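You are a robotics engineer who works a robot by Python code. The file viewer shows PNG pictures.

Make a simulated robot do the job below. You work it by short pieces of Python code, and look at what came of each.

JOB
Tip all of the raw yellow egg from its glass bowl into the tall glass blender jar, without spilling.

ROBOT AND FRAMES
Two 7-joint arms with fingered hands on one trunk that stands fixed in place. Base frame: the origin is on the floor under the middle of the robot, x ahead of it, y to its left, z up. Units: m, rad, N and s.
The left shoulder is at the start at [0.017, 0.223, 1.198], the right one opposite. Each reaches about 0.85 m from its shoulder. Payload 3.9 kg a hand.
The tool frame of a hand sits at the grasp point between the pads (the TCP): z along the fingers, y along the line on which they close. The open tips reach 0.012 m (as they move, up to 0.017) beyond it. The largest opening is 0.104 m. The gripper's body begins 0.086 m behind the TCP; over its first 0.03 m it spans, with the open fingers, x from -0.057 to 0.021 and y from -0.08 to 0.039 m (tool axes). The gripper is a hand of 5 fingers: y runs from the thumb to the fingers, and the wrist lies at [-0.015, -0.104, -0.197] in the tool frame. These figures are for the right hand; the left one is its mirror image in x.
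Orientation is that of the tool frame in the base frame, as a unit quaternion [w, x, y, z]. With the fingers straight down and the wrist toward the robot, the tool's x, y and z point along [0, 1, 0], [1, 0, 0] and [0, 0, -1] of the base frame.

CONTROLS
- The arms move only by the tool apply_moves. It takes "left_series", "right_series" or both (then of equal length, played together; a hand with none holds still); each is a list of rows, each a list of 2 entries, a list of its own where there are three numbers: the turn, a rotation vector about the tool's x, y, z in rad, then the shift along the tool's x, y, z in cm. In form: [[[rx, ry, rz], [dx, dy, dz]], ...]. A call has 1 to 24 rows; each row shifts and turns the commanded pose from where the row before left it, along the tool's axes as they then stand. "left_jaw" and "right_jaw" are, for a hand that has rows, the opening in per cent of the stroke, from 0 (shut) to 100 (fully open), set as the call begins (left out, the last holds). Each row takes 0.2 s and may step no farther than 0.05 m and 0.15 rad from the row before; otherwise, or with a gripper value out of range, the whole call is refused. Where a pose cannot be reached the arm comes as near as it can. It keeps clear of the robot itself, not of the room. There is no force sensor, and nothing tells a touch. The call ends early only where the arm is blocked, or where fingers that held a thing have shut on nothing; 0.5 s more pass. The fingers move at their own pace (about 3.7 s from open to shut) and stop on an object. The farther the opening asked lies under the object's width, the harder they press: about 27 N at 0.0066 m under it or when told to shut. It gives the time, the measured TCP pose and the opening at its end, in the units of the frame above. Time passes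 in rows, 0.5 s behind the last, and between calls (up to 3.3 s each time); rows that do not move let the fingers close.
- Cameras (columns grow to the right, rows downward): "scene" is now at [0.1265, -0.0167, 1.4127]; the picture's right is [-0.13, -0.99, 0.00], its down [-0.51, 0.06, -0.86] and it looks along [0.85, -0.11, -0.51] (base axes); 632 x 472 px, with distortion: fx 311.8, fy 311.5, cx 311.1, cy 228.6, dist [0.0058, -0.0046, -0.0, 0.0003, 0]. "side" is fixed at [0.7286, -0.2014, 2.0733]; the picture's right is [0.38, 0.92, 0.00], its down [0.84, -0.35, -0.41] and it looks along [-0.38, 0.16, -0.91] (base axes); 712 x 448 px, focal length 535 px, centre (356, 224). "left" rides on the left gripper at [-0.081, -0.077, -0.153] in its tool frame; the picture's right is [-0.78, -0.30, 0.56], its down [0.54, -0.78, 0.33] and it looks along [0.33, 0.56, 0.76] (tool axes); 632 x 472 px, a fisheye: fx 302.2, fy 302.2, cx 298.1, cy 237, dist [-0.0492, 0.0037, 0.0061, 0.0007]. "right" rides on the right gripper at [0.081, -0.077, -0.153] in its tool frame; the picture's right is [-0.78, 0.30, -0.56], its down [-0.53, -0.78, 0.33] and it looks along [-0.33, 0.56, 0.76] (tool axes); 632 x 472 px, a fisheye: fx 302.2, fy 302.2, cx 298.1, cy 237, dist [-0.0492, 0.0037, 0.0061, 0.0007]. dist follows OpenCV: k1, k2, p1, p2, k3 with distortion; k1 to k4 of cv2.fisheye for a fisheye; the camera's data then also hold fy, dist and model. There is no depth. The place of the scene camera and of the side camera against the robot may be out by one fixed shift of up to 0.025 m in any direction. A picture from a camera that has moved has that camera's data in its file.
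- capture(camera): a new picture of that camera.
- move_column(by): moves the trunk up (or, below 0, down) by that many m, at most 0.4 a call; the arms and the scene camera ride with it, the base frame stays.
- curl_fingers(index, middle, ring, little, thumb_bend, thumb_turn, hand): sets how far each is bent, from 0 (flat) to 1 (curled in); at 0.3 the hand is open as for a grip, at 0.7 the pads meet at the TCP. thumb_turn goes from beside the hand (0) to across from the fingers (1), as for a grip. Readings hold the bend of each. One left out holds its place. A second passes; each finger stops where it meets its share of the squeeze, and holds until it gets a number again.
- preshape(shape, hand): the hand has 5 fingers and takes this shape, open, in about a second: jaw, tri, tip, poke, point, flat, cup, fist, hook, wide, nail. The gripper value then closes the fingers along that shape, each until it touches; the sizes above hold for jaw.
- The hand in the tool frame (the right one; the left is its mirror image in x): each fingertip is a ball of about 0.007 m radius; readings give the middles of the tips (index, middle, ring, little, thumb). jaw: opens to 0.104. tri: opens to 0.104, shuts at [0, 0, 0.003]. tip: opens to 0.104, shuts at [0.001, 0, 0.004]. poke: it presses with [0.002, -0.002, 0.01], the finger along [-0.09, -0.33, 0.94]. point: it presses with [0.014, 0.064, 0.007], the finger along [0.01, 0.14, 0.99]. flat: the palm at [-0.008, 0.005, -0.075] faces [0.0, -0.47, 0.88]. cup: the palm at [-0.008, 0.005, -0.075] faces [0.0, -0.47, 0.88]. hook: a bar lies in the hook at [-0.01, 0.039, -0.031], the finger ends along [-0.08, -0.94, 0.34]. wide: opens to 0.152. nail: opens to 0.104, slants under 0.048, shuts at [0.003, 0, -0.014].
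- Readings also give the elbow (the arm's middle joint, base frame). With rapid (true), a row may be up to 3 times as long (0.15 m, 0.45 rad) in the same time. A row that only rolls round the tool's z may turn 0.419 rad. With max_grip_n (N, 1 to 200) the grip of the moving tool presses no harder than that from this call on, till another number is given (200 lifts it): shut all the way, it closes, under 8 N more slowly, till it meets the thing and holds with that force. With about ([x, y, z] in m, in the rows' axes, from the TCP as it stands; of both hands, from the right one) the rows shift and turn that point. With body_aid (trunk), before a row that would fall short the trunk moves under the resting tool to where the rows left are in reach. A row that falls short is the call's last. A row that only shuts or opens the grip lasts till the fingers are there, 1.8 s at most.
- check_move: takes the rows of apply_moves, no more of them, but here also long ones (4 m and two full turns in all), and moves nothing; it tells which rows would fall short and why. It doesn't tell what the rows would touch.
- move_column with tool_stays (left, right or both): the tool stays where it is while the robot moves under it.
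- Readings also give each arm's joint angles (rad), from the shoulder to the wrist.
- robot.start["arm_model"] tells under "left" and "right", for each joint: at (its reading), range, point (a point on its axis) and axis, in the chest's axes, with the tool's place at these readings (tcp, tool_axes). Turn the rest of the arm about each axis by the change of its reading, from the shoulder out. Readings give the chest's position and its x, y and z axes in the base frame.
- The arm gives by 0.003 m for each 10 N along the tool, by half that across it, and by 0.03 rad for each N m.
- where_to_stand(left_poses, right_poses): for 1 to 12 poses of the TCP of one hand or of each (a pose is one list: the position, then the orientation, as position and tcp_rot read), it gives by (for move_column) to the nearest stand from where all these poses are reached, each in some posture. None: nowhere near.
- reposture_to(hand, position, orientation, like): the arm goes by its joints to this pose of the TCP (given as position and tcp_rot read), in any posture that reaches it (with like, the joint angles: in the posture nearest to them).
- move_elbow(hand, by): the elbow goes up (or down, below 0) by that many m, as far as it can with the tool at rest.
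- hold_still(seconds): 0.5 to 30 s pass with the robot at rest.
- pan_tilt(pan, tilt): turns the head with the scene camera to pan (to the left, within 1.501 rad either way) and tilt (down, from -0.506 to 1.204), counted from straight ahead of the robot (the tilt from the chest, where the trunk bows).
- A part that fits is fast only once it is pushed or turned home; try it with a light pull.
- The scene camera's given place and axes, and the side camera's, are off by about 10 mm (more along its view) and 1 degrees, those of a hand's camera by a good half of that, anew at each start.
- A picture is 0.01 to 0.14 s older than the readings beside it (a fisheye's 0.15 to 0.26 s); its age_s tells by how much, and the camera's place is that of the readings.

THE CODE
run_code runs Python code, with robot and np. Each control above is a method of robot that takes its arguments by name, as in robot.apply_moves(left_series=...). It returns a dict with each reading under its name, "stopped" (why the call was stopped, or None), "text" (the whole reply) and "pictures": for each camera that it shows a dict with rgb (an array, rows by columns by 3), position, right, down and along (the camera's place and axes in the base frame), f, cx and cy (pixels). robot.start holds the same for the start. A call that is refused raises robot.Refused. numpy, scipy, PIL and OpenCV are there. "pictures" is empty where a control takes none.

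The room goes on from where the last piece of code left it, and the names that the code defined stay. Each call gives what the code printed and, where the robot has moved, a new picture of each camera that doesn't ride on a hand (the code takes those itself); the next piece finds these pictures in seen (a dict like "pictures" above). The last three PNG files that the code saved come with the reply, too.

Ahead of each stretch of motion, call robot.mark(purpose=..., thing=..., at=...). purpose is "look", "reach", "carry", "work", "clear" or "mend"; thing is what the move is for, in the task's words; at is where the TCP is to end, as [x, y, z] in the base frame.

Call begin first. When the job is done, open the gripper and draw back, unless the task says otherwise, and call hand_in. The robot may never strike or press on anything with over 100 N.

Request:
begin()

```text
The code runs in /workdir/runs/start0.
time_s: 0.0
left_position: [0.3623, 0.0719, 1.4844]
left_tcp_rot: [0.0, 0.707, 0.707, 0.0]
left_gripper_width: 0.1037
left_shape: jaw
left_bend: [0.3, 0.3, 0.3, 0.3, 0.3, 0.97]
left_fingertips: [[-0.0064, 0.0575, 0.003], [0.0105, 0.0592, 0.0044], [0.0282, 0.0591, -0.0005], [0.0423, 0.0573, -0.0193], [0.0, -0.0594, 0.0017]]
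left_joint angles: [2.672, 0.283, -1.508, 1.103, 1.874, -1.913, 0.888]
left_elbow: [0.1668, 0.2974, 1.4816]
right_position: [0.3566, -0.2512, 1.5559]
right_tcp_rot: [-0.001, 0.707, 0.707, 0.001]
right_gripper_width: 0.1038
right_shape: jaw
right_bend: [0.3, 0.3, 0.3, 0.3, 0.3, 0.97]
right_fingertips: [[0.0058, 0.0572, 0.0033], [-0.0102, 0.0593, 0.0041], [-0.0278, 0.0591, -0.0003], [-0.0427, 0.0569, -0.0188], [0.0001, -0.0586, 0.0015]]
right_joint angles: [2.827, 0.405, -1.758, 0.709, 1.892, -2.011, 0.325]
right_elbow: [0.1229, -0.334, 1.487]
trunk travel left (down, up): [-0.313, 0.078]
chest position: [-0.0229, -0.0018, 1.1987]
chest axes: [[0.9997, 0.0004, -0.0237], [-0.0004, 1.0, 0.0006], [0.0237, -0.0006, 0.9997]]
head pan, tilt: [-0.127, 0.515]
at 0 s; pictures: scene, side
```

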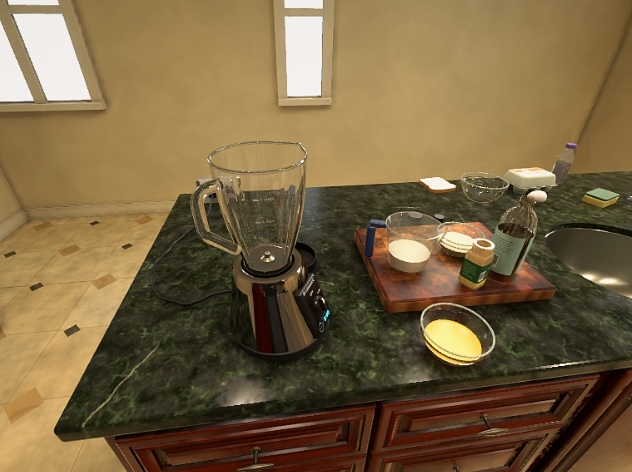

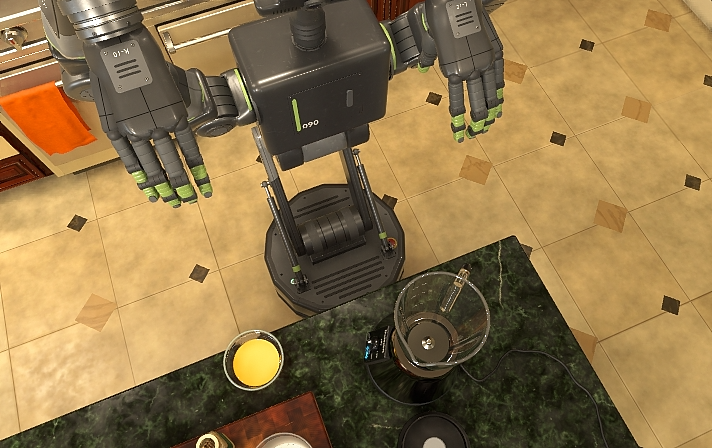

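```python
import numpy as np, cv2
from PIL import Image
print(robot.start.keys())
for k,v in robot.start['pictures'].items():
    print(k,{a:b for a,b in v.items() if a!='rgb'})
print(robot.start['arm_model'])
def crop(img,x0,y0,x1,y1,s,name):
    im=Image.fromarray(img[y0:y1,x0:x1]).resize(((x1-x0)*s,(y1-y0)*s),Image.BICUBIC); im.save(name)
P=robot.start['pictures']
crop(P['scene']['rgb'],400,280,520,380,8,'a.png')
crop(P['side']['rgb'],205,310,305,410,8,'b.png')
crop(P['scene']['rgb'],170,120,350,380,4,'c.png')
```

```text
dict_keys(['stopped', 'text', 'time_s', 'left_position', 'left_tcp_rot', 'left_gripper_width', 'left_shape', 'left_bend', 'left_fingertips', 'left_joint angles', 'left_elbow', 'right_position', 'right_tcp_rot', 'right_gripper_width', 'right_shape', 'right_bend', 'right_fingertips', 'right_joint angles', 'right_elbow', 'trunk travel left (down, up)', 'chest position', 'chest axes', 'head pan, tilt', 'pictures', 'arm_model'])
scene {'position': array([ 0.1265, -0.0167,  1.4127]), 'right': array([-0.1259, -0.992 ,  0.0024]), 'down': array([-0.5095,  0.0626, -0.8582]), 'along': array([ 0.8512, -0.1093, -0.5133]), 'f': 311.8, 'cx': 311.1, 'cy': 228.6, 'fy': 311.5, 'dist': array([ 0.0058, -0.0046, -0.    ,  0.0003,  0.    ]), 'model': 'radial', 'age_s': 0.024}
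right {'position': array([ 0.2789, -0.1705,  1.7095]), 'right': array([ 0.2958, -0.7778,  0.5544]), 'down': array([-0.7771, -0.5334, -0.3338]), 'along': array([ 0.5554, -0.3322, -0.7623]), 'f': 302.2, 'cx': 298.1, 'cy': 237.0, 'fy': 302.2, 'dist': array([-0.0492,  0.0037,  0.0061,  0.0007]), 'model': 'fisheye', 'age_s': 0.175}
left {'position': array([ 0.2843, -0.0095,  1.6381]), 'right': array([-0.2959, -0.7761, -0.5569]), 'down': array([-0.7773,  0.5345, -0.3318]), 'along': array([ 0.5552,  0.3348, -0.7614]), 'f': 302.2, 'cx': 298.1, 'cy': 237.0, 'fy': 302.2, 'dist': array([-0.0492,  0.0037,  0.0061,  0.0007]), 'model': 'fisheye', 'age_s': 0.22}
side {'position': array([ 0.7286, -0.2014,  2.0733]), 'right': array([0.3811, 0.9245, 0.    ]), 'down': array([ 0.8418, -0.347 , -0.4134]), 'along': array([-0.3822,  0.1576, -0.9105]), 'f': 535.4, 'cx': 356.0, 'cy': 224.0, 'age_s': 0.03}
{'left': {'at': [2.67262, 0.28239, -1.50796, 1.10357, 1.87431, -1.91323, 0.88855], 'range': [[-1.15192, 2.96706], [-0.40143, 2.56563], [-2.56563, 2.56563], [0.03491, 2.51327], [-2.86234, 2.86234], [-2.00713, 2.00713], [-3.00197, 3.00197]], 'point': [[0.0399, 0.1543, 0.0005], [0.0399, 0.2238, 0.0005], [0.0826, 0.2512, 0.0847], [0.1835, 0.2961, 0.2866], [0.2156, 0.239, 0.3607], [0.2686, 0.0889, 0.4909], [0.3027, 0.0889, 0.4477]], 'axis': [[0.0, -1.0, 0.0006], [-0.892, 0.0003, 0.452], [-0.4341, -0.2792, -0.8565], [0.8982, -0.0605, -0.4355], [-0.2578, 0.7299, -0.6331], [-0.6083, -0.6317, -0.4806], [-0.6206, 0.0009, 0.7841]], 'slides': [False, False, False, False, False, False, False], 'tcp': [0.3777, 0.0737, 0.2962], 'tool_axes': [[-0.0006, 1.0, -0.0016], [0.9997, 0.0006, 0.0237], [0.0237, -0.0016, -0.9997]]}, 'right': {'at': [2.82674, 0.40579, -1.75685, 0.70825, 1.89176, -2.0101, 0.32481], 'range':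 [[-1.15192, 2.96706], [-0.40143, 2.56563], [-2.56563, 2.56563], [0.03491, 2.51327], [-2.86234, 2.86234], [-2.00713, 2.00713], [-3.00197, 3.00197]], 'point': [[0.0399, -0.1528, 0.0007], [0.0399, -0.2223, 0.0007], [0.0679, -0.2611, 0.0866], [0.1391, -0.3334, 0.2932], [0.1778, -0.3244, 0.3837], [0.2619, -0.2651, 0.5618], [0.296, -0.2651, 0.5186]], 'axis': [[0.0, -1.0, 0.0006], [0.9508, -0.0002, -0.3097], [0.2845, -0.3942, 0.8739], [-0.9118, 0.1702, 0.3737], [0.4087, 0.2882, 0.866], [0.2499, -0.9479, 0.1975], [0.6206, 0.0003, -0.7841]], 'slides': [False, False, False, False, False, False, False], 'tcp': [0.371, -0.25, 0.3671], 'tool_axes': [[0.0002, 1.0, 0.0006], [0.9997, -0.0002, 0.0238], [0.0238, 0.0005, -0.9997]]}}
at 0 s; pictures: a.png, b.png, c.png
```

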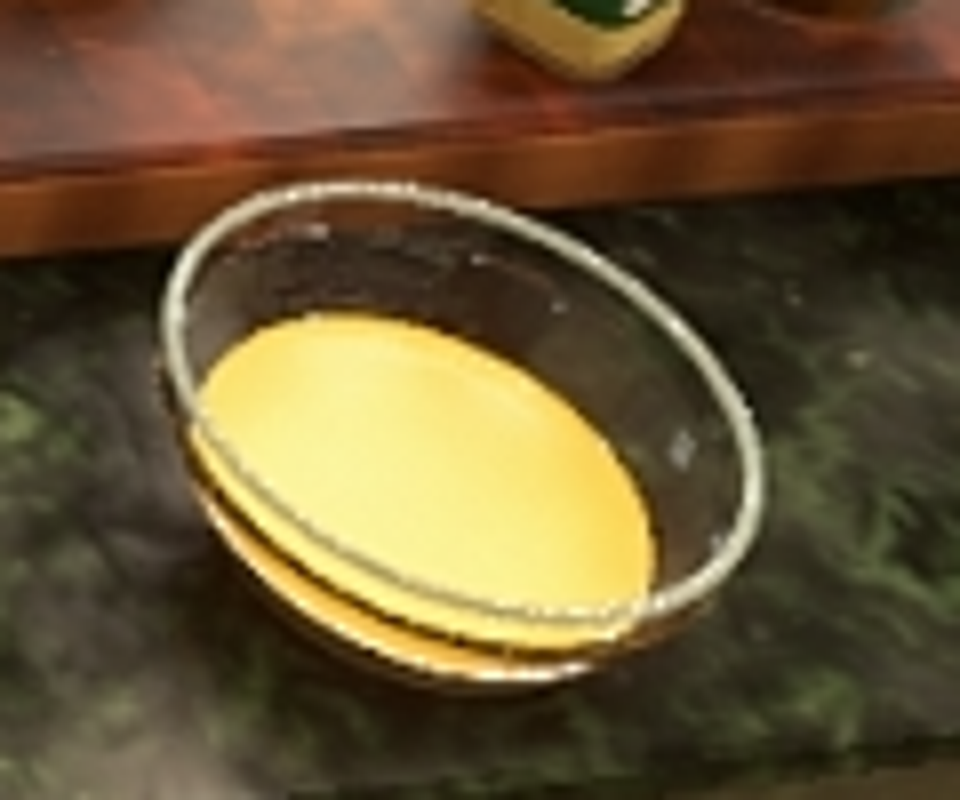

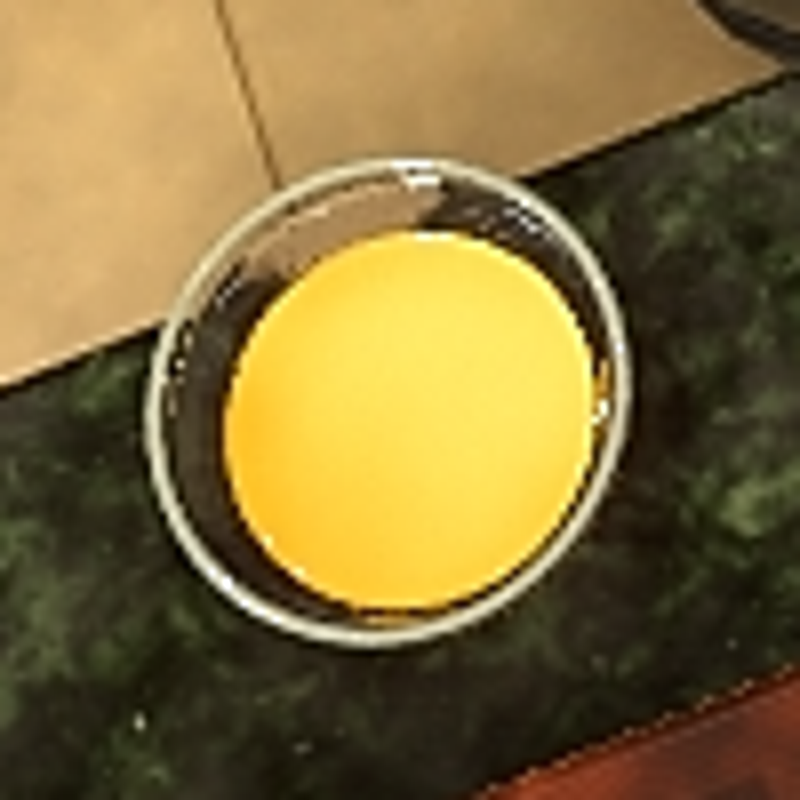

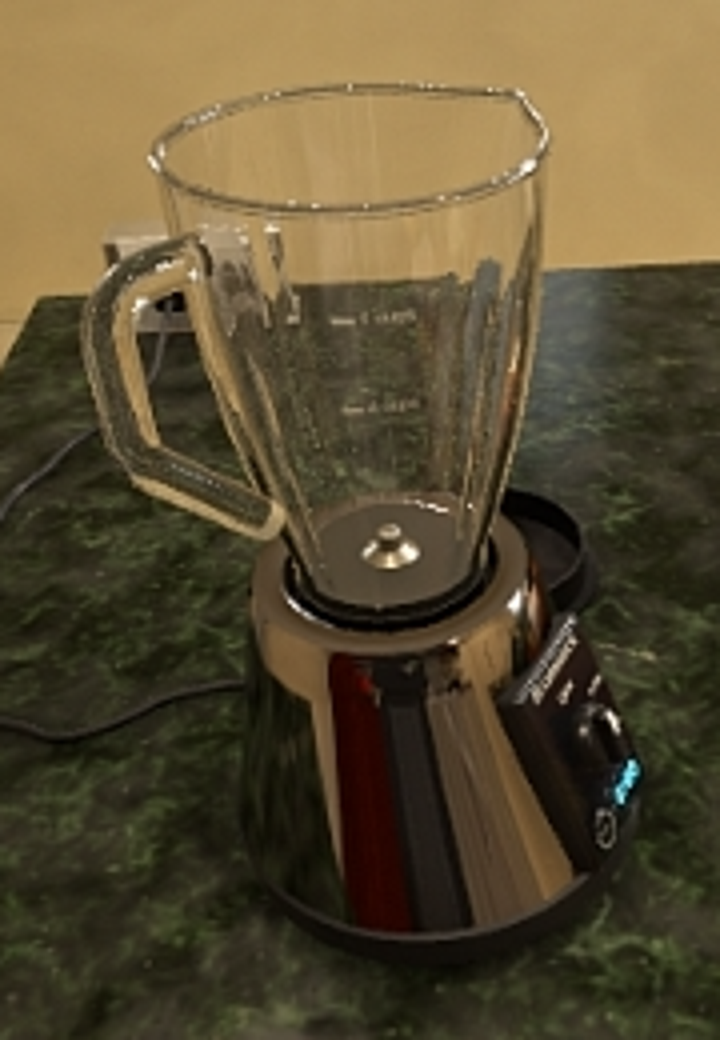

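```python
for c in ['left','right']:
    Image.fromarray(P[c]['rgb']).resize((1264,944),Image.BICUBIC).save(c+'.png')
crop(P['side']['rgb'],340,230,540,440,5,'c.png')
```

```text
at 0 s; pictures: left.png, right.png, c.png
```

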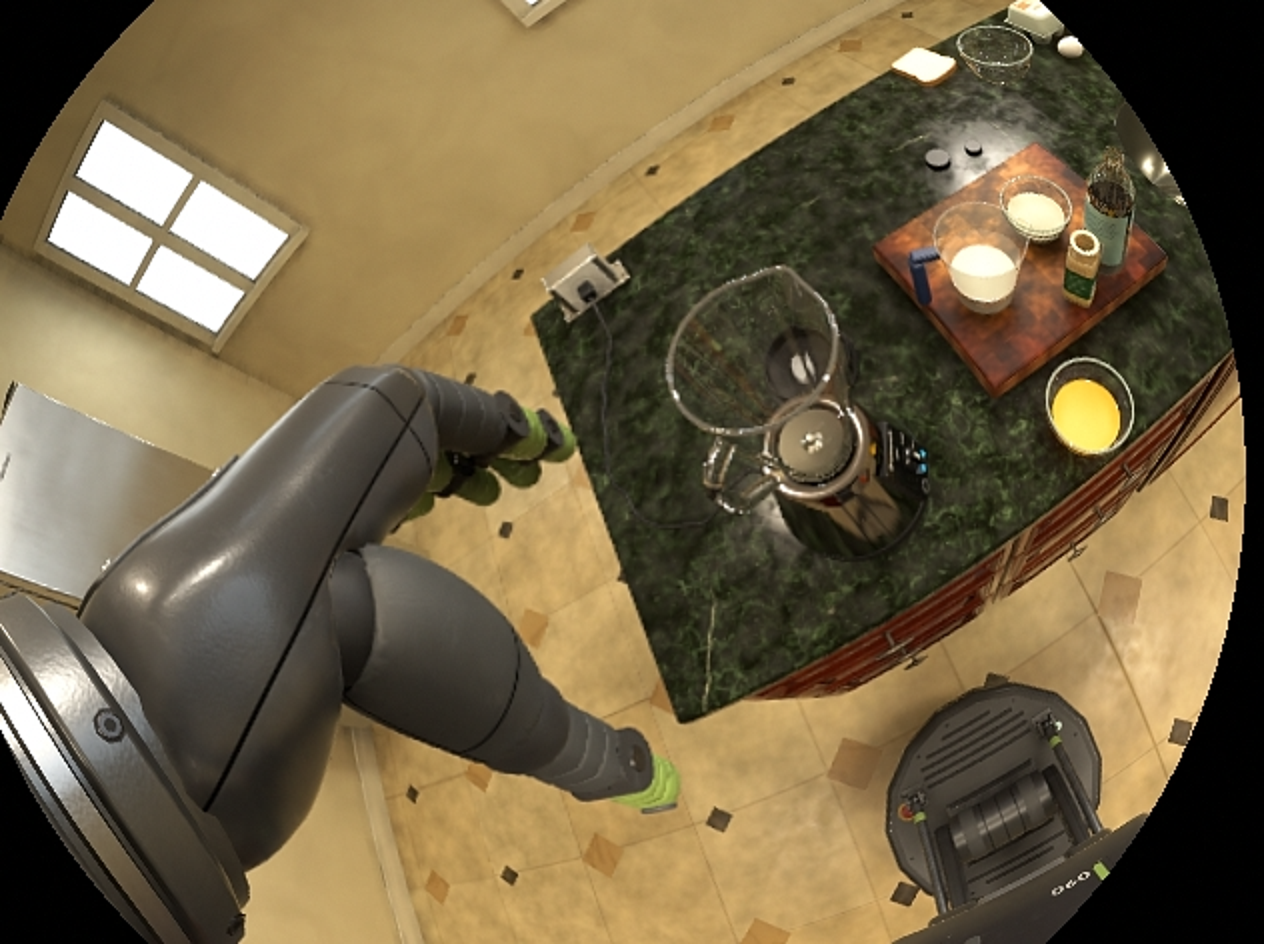

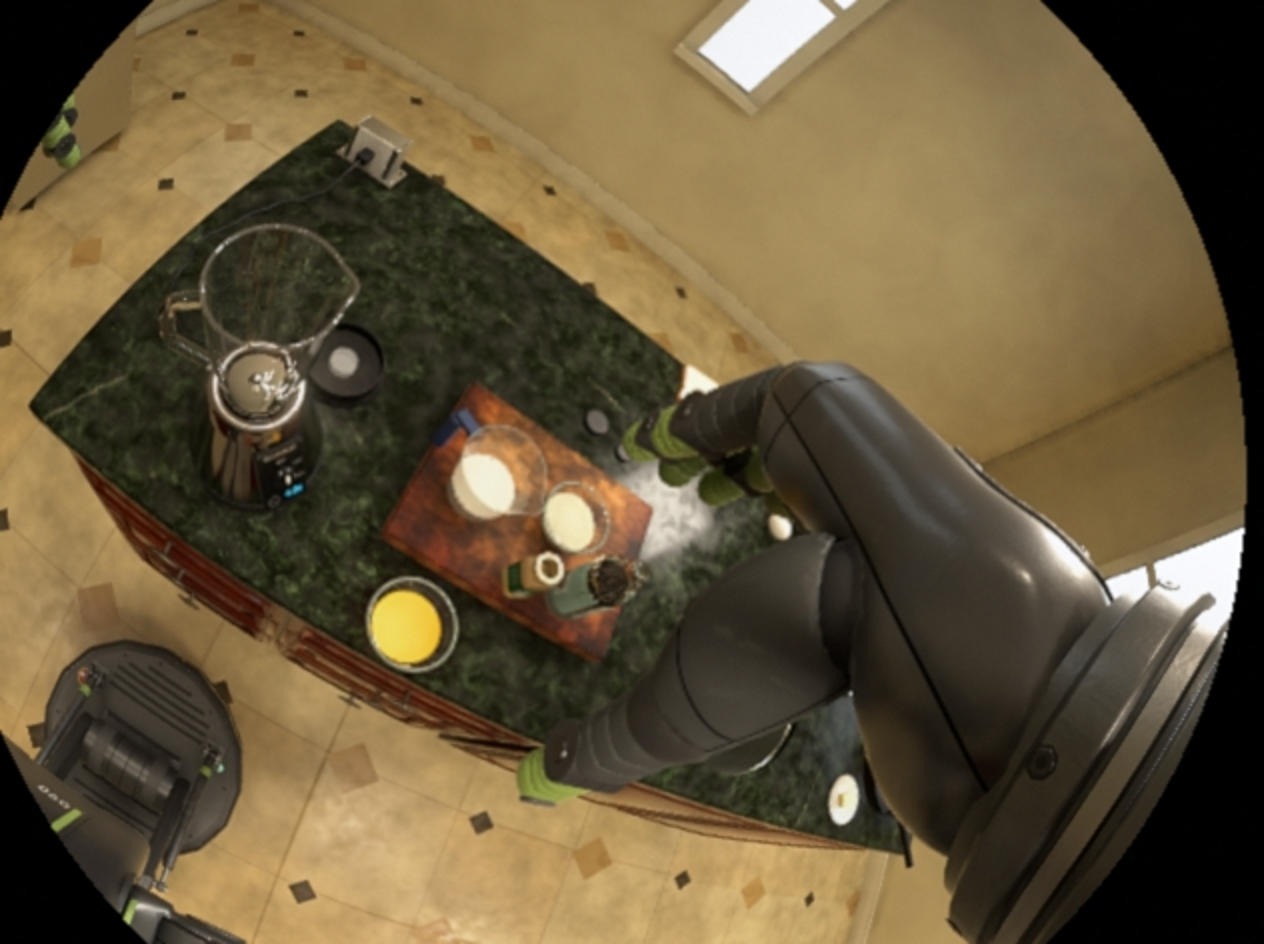

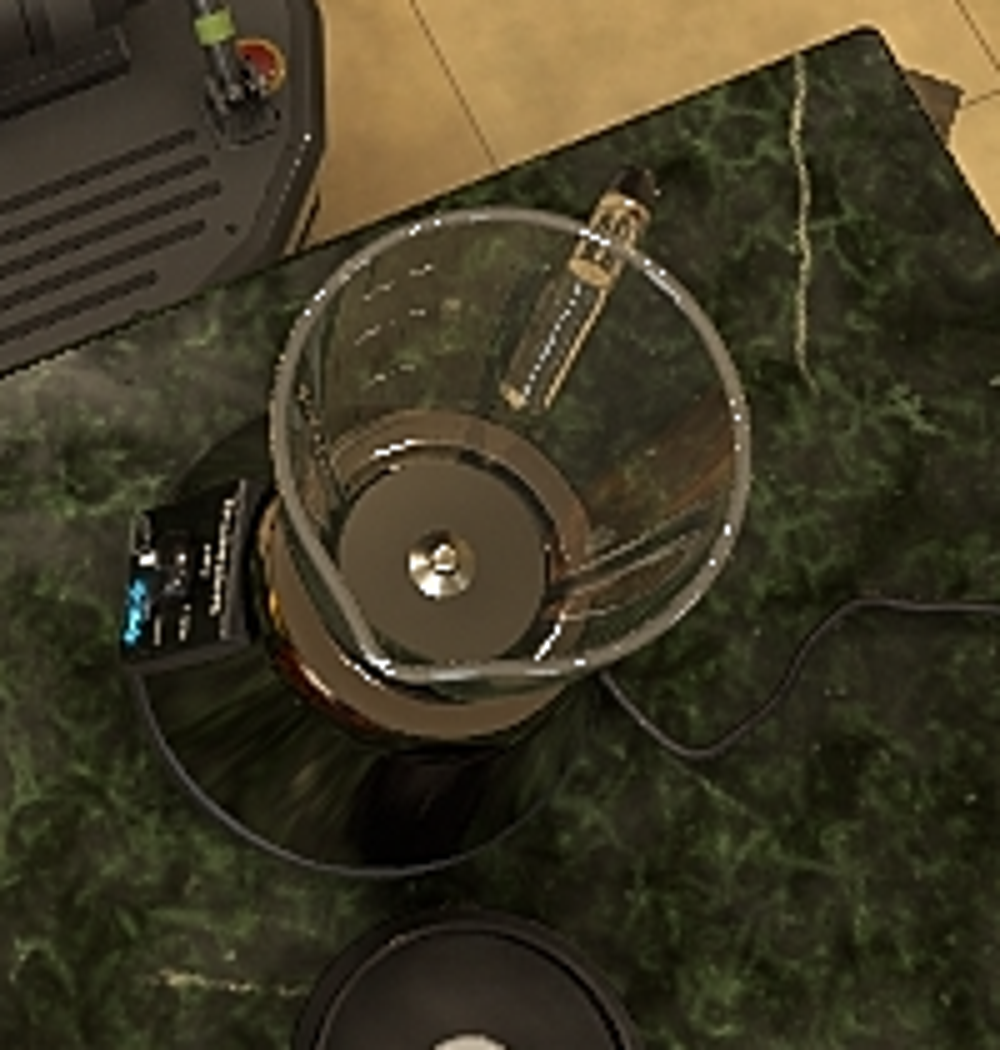

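```python
crop(P['left']['rgb'],505,165,585,245,10,'a.png')
crop(P['right']['rgb'],166,272,246,352,10,'b.png')
crop(P['right']['rgb'],70,100,210,270,6,'c.png')
```

```text
at 0 s; pictures: a.png, b.png, c.png
```

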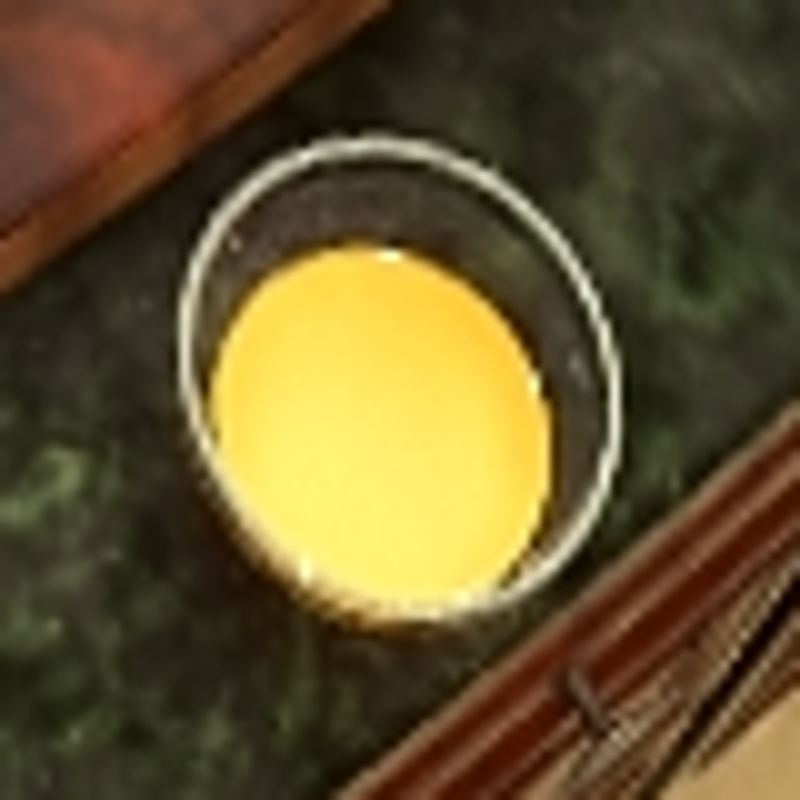

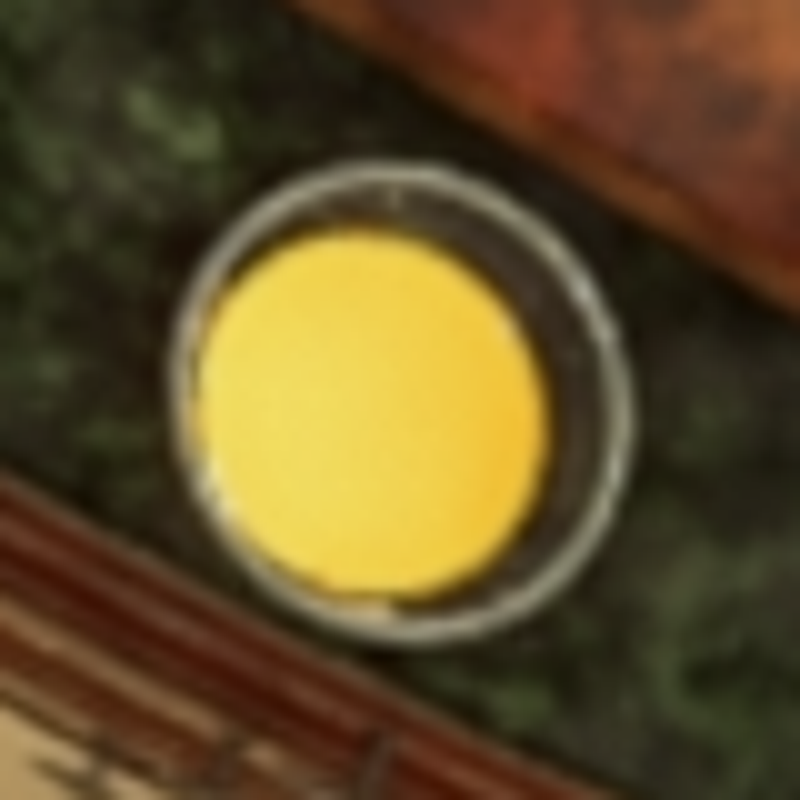

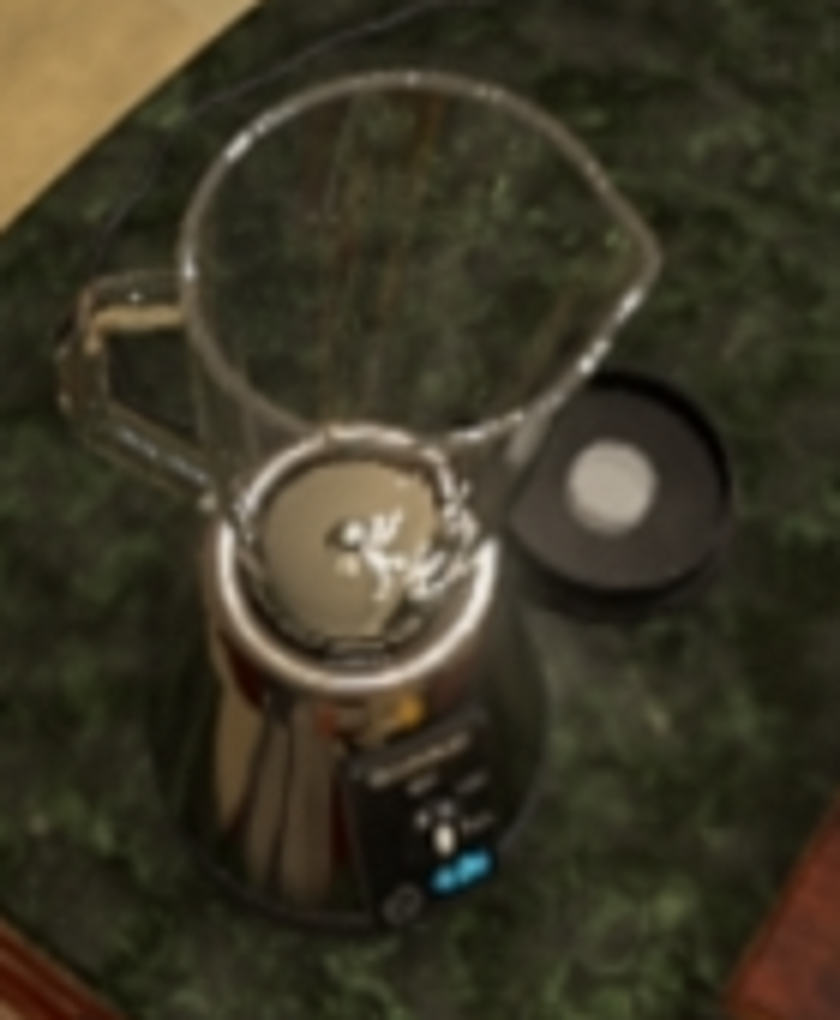

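```python
crop(P['left']['rgb'],320,120,480,290,6,'a.png')
crop(P['scene']['rgb'],195,125,325,195,8,'b.png')
crop(P['scene']['rgb'],340,170,600,390,4,'c.png')
```

```text
at 0 s; pictures: a.png, b.png, c.png
```

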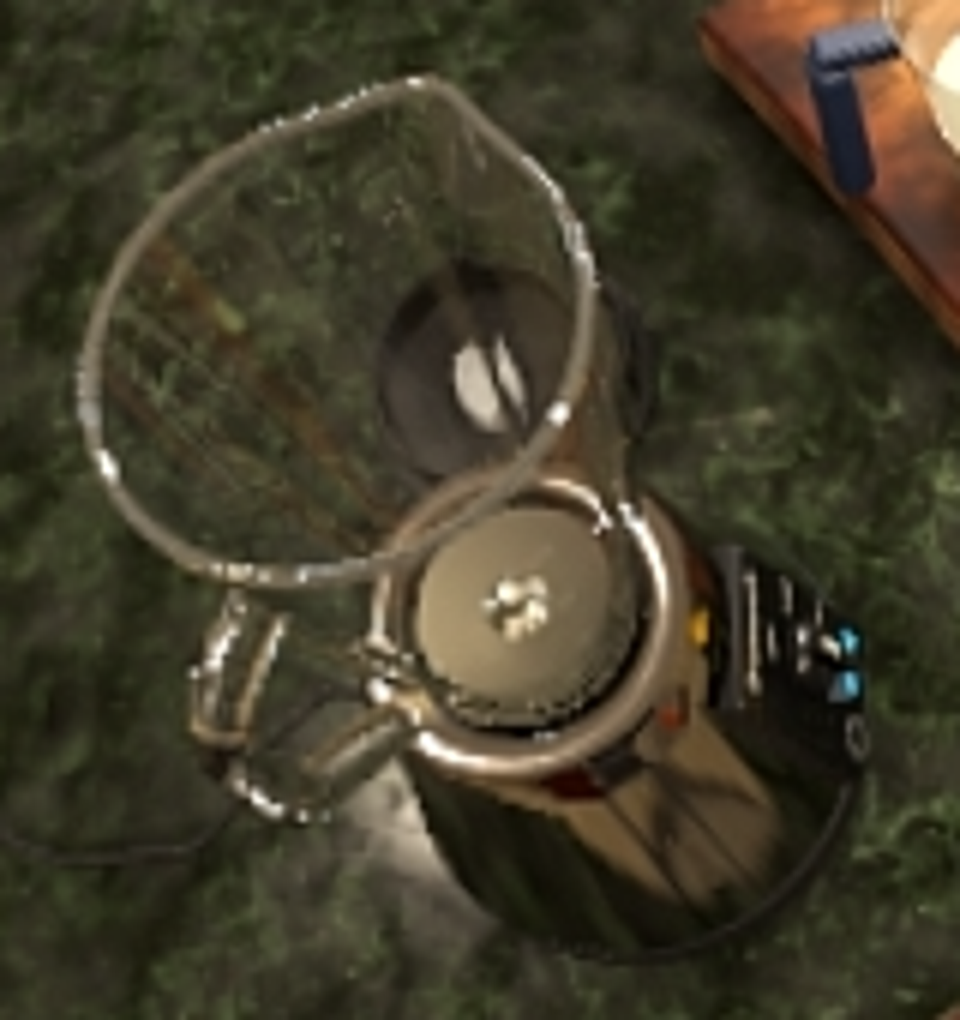

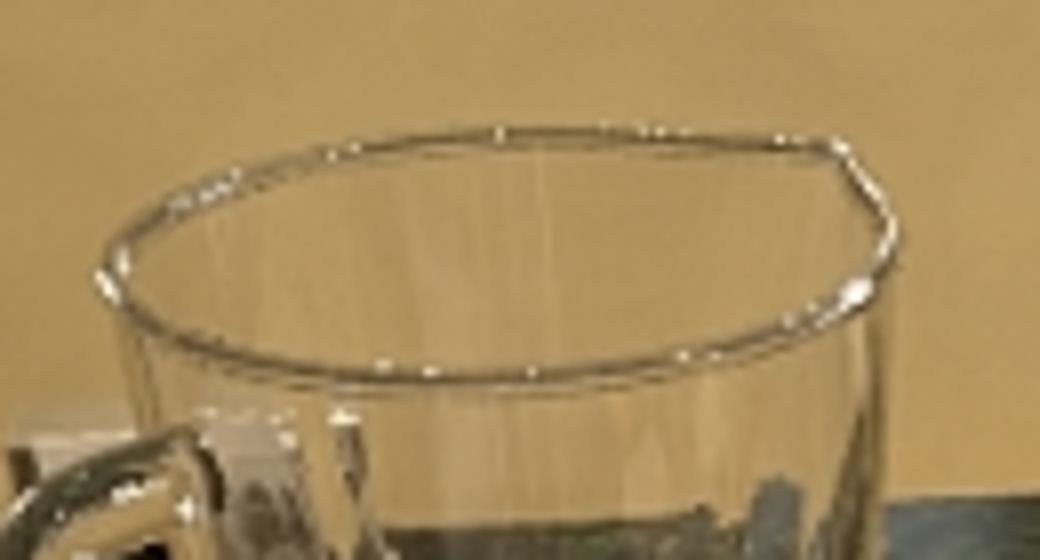

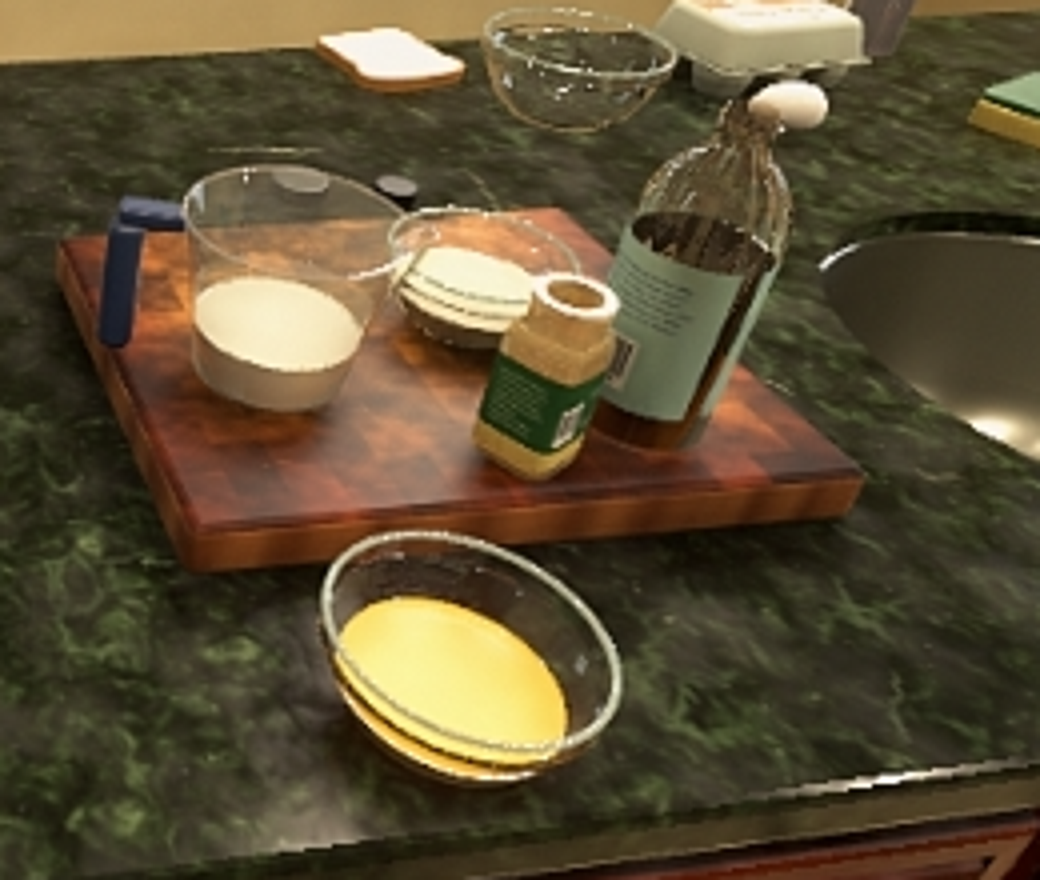

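```python
from scipy.spatial.transform import Rotation as Rot
from scipy.optimize import least_squares
def camR(c):
    M=np.stack([c['right'],c['down'],c['along']],1).astype(float)
    U,_,Vt=np.linalg.svd(M); return U@Vt
def KK(c): return np.array([[c['f'],0,c['cx']],[0,c.get('fy',c['f']),c['cy']],[0,0,1.]])
def rays_cam(c,px):
    px=np.array(px,float).reshape(-1,1,2)
    m=c.get('model')
    if m=='fisheye':
        x=(px[:,0,0]-c['cx'])/c['f']; y=(px[:,0,1]-c['cy'])/c['fy']
        td=np.hypot(x,y); t=td.copy(); k=c['dist']
        for _ in range(20):
            f=t*(1+k[0]*t**2+k[1]*t**4+k[2]*t**6+k[3]*t**8)-td
            t-=f/(1+3*k[0]*t**2+5*k[1]*t**4+7*k[2]*t**6+9*k[3]*t**8)
        return np.stack([np.sin(t)*x/td,np.sin(t)*y/td,np.cos(t)],1)
    u=cv2.undistortPoints(px,KK(c),np.array(c.get('dist',np.zeros(5)),float)).reshape(-1,2)
    v=np.c_[u,np.ones(len(u))]; return v/np.linalg.norm(v,axis=1,keepdims=True)
def campose(c,d=None):
    R=camR(c); p=np.array(c['position'],float)
    if d is not None:
        p=p+R@d[:3]; R=R@Rot.from_rotvec(d[3:]).as_matrix()
    return p,R
def proj(c,X,d=None):
    p,R=campose(c,d); v=(np.array(X,float).reshape(-1,3)-p)@R
    if c.get('model')=='fisheye':
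        r=np.hypot(v[:,0],v[:,1]); t=np.arctan2(r,v[:,2]); k=c['dist']
        td=t*(1+k[0]*t**2+k[1]*t**4+k[2]*t**6+k[3]*t**8)
        return np.stack([c['cx']+c['f']*td*v[:,0]/r,c['cy']+c['fy']*td*v[:,1]/r],1)
    o,_=cv2.projectPoints(v,np.zeros(3),np.zeros(3),KK(c),np.array(c.get('dist',np.zeros(5)),float)); return o.reshape(-1,2)
def onplane(c,px,z,d=None):
    p,R=campose(c,d); r=rays_cam(c,px)@R.T
    return p+r*((z-p[2])/r[:,2])[:,None]
def un(pts,x0,y0,s): return (np.array(pts,float)+0.5)/s-0.5+[x0,y0]
circ={
'bowl':{'scene':un([(172,320),(200,250),(270,200),(350,187),(450,200),(550,238),(650,302),(720,385),(754,480),(735,555),(680,597),(580,617),(470,602),(350,560),(250,492),(195,415)],400,280,8),
 'side':un([(410,166),(300,190),(215,262),(165,355),(153,430),(175,530),(240,603),(370,640),(480,612),(570,530),(622,400),(605,285),(520,195)],205,310,8),
 'left':un([(370,146),(280,168),(210,240),(186,340),(205,440),(430,612),(520,592),(590,510),(615,400),(595,300),(530,210),(450,162)],505,165,10),
 'right':un([(400,172),(300,195),(215,270),(180,380),(200,490),(270,580),(420,632),(520,605),(600,510),(622,410),(590,300),(510,210)],166,272,10)},
'egg':{'scene':un([(200,390),(250,332),(340,312),(440,330),(540,383),(620,462),(657,550),(600,635),(520,648),(400,615),(280,545)],400,280,8),
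 'side':un([(420,230),(320,258),(250,335),(224,430),(250,525),(320,590),(400,607),(500,575),(570,500),(595,400),(570,305),(500,245)],205,310,8),
 'left':un([(360,243),(270,275),(220,350),(212,410),(510,570),(550,480),(545,400),(500,315),(430,260)],505,165,10),
 'right':un([(350,229),(260,255),(205,330),(300,580),(390,600),(480,565),(538,480),(547,410),(510,315),(440,250)],166,272,10)},
'jar':{'scene':un([(112,270),(140,228),(230,183),(340,152),(500,133),(880,270),(820,315),(700,355),(530,378),(400,378),(270,360),(160,325)],195,125,8),
 'side':un([(480,214),(390,238),(320,295),(282,380),(280,460),(580,232),(660,275),(720,350),(743,440),(728,530),(680,605),(620,650)],340,230,5),
 'left':un([(230,155),(160,212),(110,295),(88,390),(105,465),(160,540),(240,573),(330,573),(430,535),(520,470),(570,390),(587,300)],320,120,6),
 'right':un([(400,78),(310,97),(235,150),(193,230),(190,310),(230,385),(290,425),(470,435),(530,412),(490,93),(550,135)],70,100,6)}}
pts={
'spout':{'scene':un([(838,147)],195,125,8)[0],'side':un([(385,668)],340,230,5)[0],'left':un([(428,82)],320,120,6)[0],'right':un([(655,260)],70,100,6)[0]},
'hub':{'scene':un([(389,532)],170,120,4)[0],'side':un([(444,557)],340,230,5)[0]},
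'corner':{'scene':(53,432),'side':un([(875,24)],340,230,5)[0],'left':un([(679,721)],0,0,2)[0],'right':un([(30,405)],0,0,2)[0]},
'spice':{'scene':un([(575,295)],340,170,4)[0],'side':(208,442),'left':un([(1084,242)],0,0,2)[0],'right':un([(548,569)],0,0,2)[0]},
'bFL':{'scene':un([(190,530)],340,170,4)[0],'side':(312.5,391.5),'left':un([(997,388)],0,0,2)[0],'right':un([(384,536)],0,0,2)[0]},
'bFR':{'scene':un([(865,474)],340,170,4)[0],'left':un([(1167,258)],0,0,2)[0],'right':un([(602,660)],0,0,2)[0]},
'bBL':{'scene':un([(57,241)],340,170,4)[0],'left':un([(874,248)],0,0,2)[0],'right':un([(474,383)],0,0,2)[0]},
'bBR':{'scene':un([(560,208)],340,170,4)[0],'left':un([(1037,143)],0,0,2)[0],'right':un([(653,510)],0,0,2)[0]},
}
cams=['scene','side','left','right']
def tri(obs,D=None,PP=None):
    PP=PP or P
    A=np.zeros((3,3));b=np.zeros(3)
    for k,px in obs.items():
        p,R=campose(PP[k],None if D is None else D[k]); r=R@rays_cam(PP[k],px)[0]
        M=np.eye(3)-np.outer(r,r);A+=M;b+=M@p
    return np.linalg.solve(A,b)
x0=[np.zeros(24)]
for k,o in circ.items(): x0.append(np.r_[tri({c:v.mean(0) for c,v in o.items()}),0.06])
for k,o in pts.items(): x0.append(tri(o))
x0=np.concatenate(x0)
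th=np.linspace(0,2*np.pi,181)
def circle(q): return np.stack([q[0]+q[3]*np.cos(th),q[1]+q[3]*np.sin(th),q[2]+0*th],1)
def dpoly(pp,px):
    a=pp[:-1];e=pp[1:]-a
    w=px[:,None]-a[None]; t=np.clip((w*e).sum(2)/(e*e).sum(1),0,1)
    dd=w-t[...,None]*e; n=np.linalg.norm(dd,axis=2); i=n.argmin(1); j=np.arange(len(px))
    s=np.sign(e[i,0]*w[j,i,1]-e[i,1]*w[j,i,0]); return s*n[j,i]
sig={'scene':[.012,.012,.015,.012,.012,.012],'side':[.012,.012,.015,.012,.012,.012],'left':[.004]*3+[.007]*3,'right':[.004]*3+[.007]*3}
def res(x,verb=False):
    D={c:x[6*i:6*i+6] for i,c in enumerate(cams)}; r=[D[c]/sig[c] for c in cams]; i=24
    for k,o in circ.items():
        q=x[i:i+4];i+=4
        for c,px in o.items():
            e=dpoly(proj(P[c],circle(q),D[c]),px); r.append(e/0.6)
            if verb: print(k,c,q.round(4),e.std().round(2),e.mean().round(2))
    for k,o in pts.items():
        q=x[i:i+3];i+=3
        for c,px in o.items():
            e=proj(P[c],q,D[c])[0]-px; r.append(e/1.0)
            if verb: print(k,c,q.round(4),e.round(1))
    return np.concatenate(r)
s=least_squares(res,x0,x_scale=0.01); res(s.x,True)
D={c:s.x[6*i:6*i+6] for i,c in enumerate(cams)}
for c in cams: print(c,D[c].round(4))
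print(np.sqrt(np.diag(np.linalg.inv(s.jac.T@s.jac)))[24:36].round(4))
```

```text
bowl scene [ 0.4592 -0.3221  0.9786  0.0589] 0.35 0.1
bowl side [ 0.4592 -0.3221  0.9786  0.0589] 0.32 -0.11
bowl left [ 0.4592 -0.3221  0.9786  0.0589] 0.19 -0.02
bowl right [ 0.4592 -0.3221  0.9786  0.0589] 0.21 0.03
egg scene [ 0.4591 -0.3212  0.9525  0.0473] 0.71 -0.7
egg side [ 0.4591 -0.3212  0.9525  0.0473] 0.12 0.13
egg left [ 0.4591 -0.3212  0.9525  0.0473] 0.21 0.08
egg right [ 0.4591 -0.3212  0.9525  0.0473] 0.28 0.57
jar scene [ 0.5785 -0.0031  1.261   0.0706] 0.24 0.04
jar side [ 0.5785 -0.0031  1.261   0.0706] 0.32 0.02
jar left [ 0.5785 -0.0031  1.261   0.0706] 0.32 0.08
jar right [ 0.5785 -0.0031  1.261   0.0706] 0.41 -0.15
spout scene [ 0.6277 -0.0684  1.2626] [-0.4  0. ]
spout side [ 0.6277 -0.0684  1.2626] [0.1 0.1]
spout left [ 0.6277 -0.0684  1.2626] [ 0.6 -0.4]
spout right [ 0.6277 -0.0684  1.2626] [-0.3 -0.2]
hub scene [ 0.5787 -0.0038  1.0836] [-0. -0.]
hub side [ 0.5787 -0.0038  1.0836] [-0.  0.]
corner scene [0.4097 0.3221 0.9111] [-0.1 -0.2]
corner side [0.4097 0.3221 0.9111] [-0.1  0.6]
corner left [0.4097 0.3221 0.9111] [0.4 0.5]
corner right [0.4097 0.3221 0.9111] [-0.7 -0.1]
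spice scene [ 0.5848 -0.4292  1.0644] [-0.1 -0.6]
spice side [ 0.5848 -0.4292  1.0644] [-0.1  0.4]
spice left [ 0.5848 -0.4292  1.0644] [0.7 0.8]
spice right [ 0.5848 -0.4292  1.0644] [-0.4 -0.2]
bFL scene [ 0.5576 -0.2381  0.9523] [0.9 0.9]
bFL side [ 0.5576 -0.2381  0.9523] [-1.5 -0.5]
bFL left [ 0.5576 -0.2381  0.9523] [-1.5  0.5]
bFL right [ 0.5576 -0.2381  0.9523] [ 0.1 -2.5]
bFR scene [ 0.5483 -0.6064  0.9565] [-0.2  0.3]
bFR left [ 0.5483 -0.6064  0.9565] [ 0.4 -1. ]
bFR right [ 0.5483 -0.6064  0.9565] [-0.6  0.2]
bBL scene [ 0.8395 -0.2427  0.9553] [0.5 0.1]
bBL left [ 0.8395 -0.2427  0.9553] [-0.4 -0. ]
bBL right [ 0.8395 -0.2427  0.9553] [-0.3 -0.1]
bBR scene [ 0.8284 -0.61    0.9618] [-0.2  0. ]
bBR left [ 0.8284 -0.61    0.9618] [ 0.2 -0.2]
bBR right [ 0.8284 -0.61    0.9618] [-0.   0.1]
scene [-0.0002  0.0095 -0.0009 -0.0017  0.0148  0.0029]
side [ 0.0055 -0.0042  0.0115 -0.0034 -0.0096  0.0126]
left [-0.0003 -0.0016  0.0016  0.0005  0.0012 -0.0042]
right [ 0.0014  0.0008 -0.0019  0.0044 -0.0071  0.0002]
[0.0051 0.0058 0.0131 0.0011 0.0051 0.0058 0.0136 0.0009 0.0061 0.0037
 0.008  0.0013]
at 0 s; pictures: none, as the robot has not moved
```

```python
fl={'side':[(76,223),(199,273),(433,295),(587,241),(692,182),(670,305)],
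'left':list(un([(719,819),(510,875),(413,794),(506,529),(518,274),(652,171),(788,81),(1219,507),(907,15)],0,0,2)),
'right':list(un([(482,822),(302,891),(683,880),(166,184),(178,95),(301,93),(416,101),(549,190),(681,292),(192,33),(299,33)],0,0,2)),
'scene':[(71,330),(36,286),(127,246),(95,223)]}
def cent(img,p,w=13):
    x,y=int(round(p[0])),int(round(p[1]))
    x0,y0=max(0,x-w),max(0,y-w)
    g=img[y0:y+w+1,x0:x+w+1,0].astype(float)
    bg=np.median(g); lo=g[y-y0,x-x0]
    m=(g<(bg+lo)/2).astype(np.uint8); n,l=cv2.connectedComponents(m); m=(l==l[y-y0,x-x0]).astype(np.uint8)
    m=cv2.dilate(m,np.ones((3,3))); wt=m*np.clip((bg-g)/(bg-lo),0,1)
    yy,xx=np.mgrid[:g.shape[0],:g.shape[1]]
    return np.array([(wt*xx).sum()/wt.sum()+x0,(wt*yy).sum()/wt.sum()+y0])
F=[]
for c,l in fl.items():
    for p in l:
        q=cent(P[c]['rgb'],p); X=onplane(P[c],q,0,D[c])[0]; F.append((c,q,X)); print(c,np.round(p,1),q.round(1),X.round(3))
crop(P['side']['rgb'],100,140,240,230,8,'a.png')
crop(P['side']['rgb'],400,50,540,160,8,'b.png')
```

```text
side [ 76 223] [ 76.9 222.7] [-0.619 -0.952  0.   ]
side [199 273] [198.8 273.2] [-0.194 -0.534  0.   ]
side [433 295] [432.9 292.7] [0.253 0.307 0.   ]
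side [587 241] [589.9 244.5] [0.322 0.993 0.   ]
side [692 182] [692.3 182. ] [0.246 1.56  0.   ]
side [670 305] [670.4 304.8] [0.663 1.141 0.   ]
left [359.2 409.2] [359.  409.3] [0.238 0.731 0.   ]
left [254.8 437.2] [254.4 437.5] [0.241 1.572 0.   ]
left [206.2 396.8] [205.8 396.5] [0.666 1.993 0.   ]
left [252.8 264.2] [252.4 264.5] [1.509 1.151 0.   ]
left [258.8 136.8] [258.4 136.6] [2.787 0.726 0.   ]
left [325.8  85.2] [325.7  84.9] [ 2.785 -0.123  0.   ]
left [393.8  40.2] [393.5  40.2] [ 2.786 -0.974  0.   ]
left [609.2 253.2] [609.3 253.8] [ 0.228 -0.957  0.   ]
left [453.2   7.2] [453.2   7.2] [ 2.782 -1.828  0.   ]
right [240.8 410.8] [240.4 410.9] [ 0.228 -0.954  0.   ]
right [150.8 445.2] [150.7 445.4] [-0.192 -0.529  0.   ]
right [341.2 439.8] [340.8 439.3] [ 0.224 -1.799  0.   ]
right [82.8 91.8] [82.5 91.7] [1.505 1.148 0.   ]
right [88.8 47.2] [88.7 47.4] [1.929 1.57  0.   ]
right [150.2  46.2] [150.2  46.3] [2.353 1.146 0.   ]
right [207.8  50.2] [207.7  50.1] [2.777 0.723 0.   ]
right [274.2  94.8] [274.4  94.8] [ 2.775 -0.12   0.   ]
right [340.2 145.8] [340.1 145.8] [ 2.774 -0.967 -0.   ]
right [95.8 16.2] [95.4 15.7] [2.354 1.99  0.   ]
right [149.2  16.2] [149.   16.4] [2.777 1.567 0.   ]
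scene [ 71 330] [ 71.4 330.1] [1.509 1.14  0.   ]
scene [ 36 286] [ 35.7 286.3] [1.934 1.559 0.   ]
scene [127 246] [126.6 245.9] [2.359 1.137 0.   ]
scene [ 95 223] [ 94.2 222.7] [2.785 1.554 0.   ]
at 0 s; pictures: a.png, b.png
```

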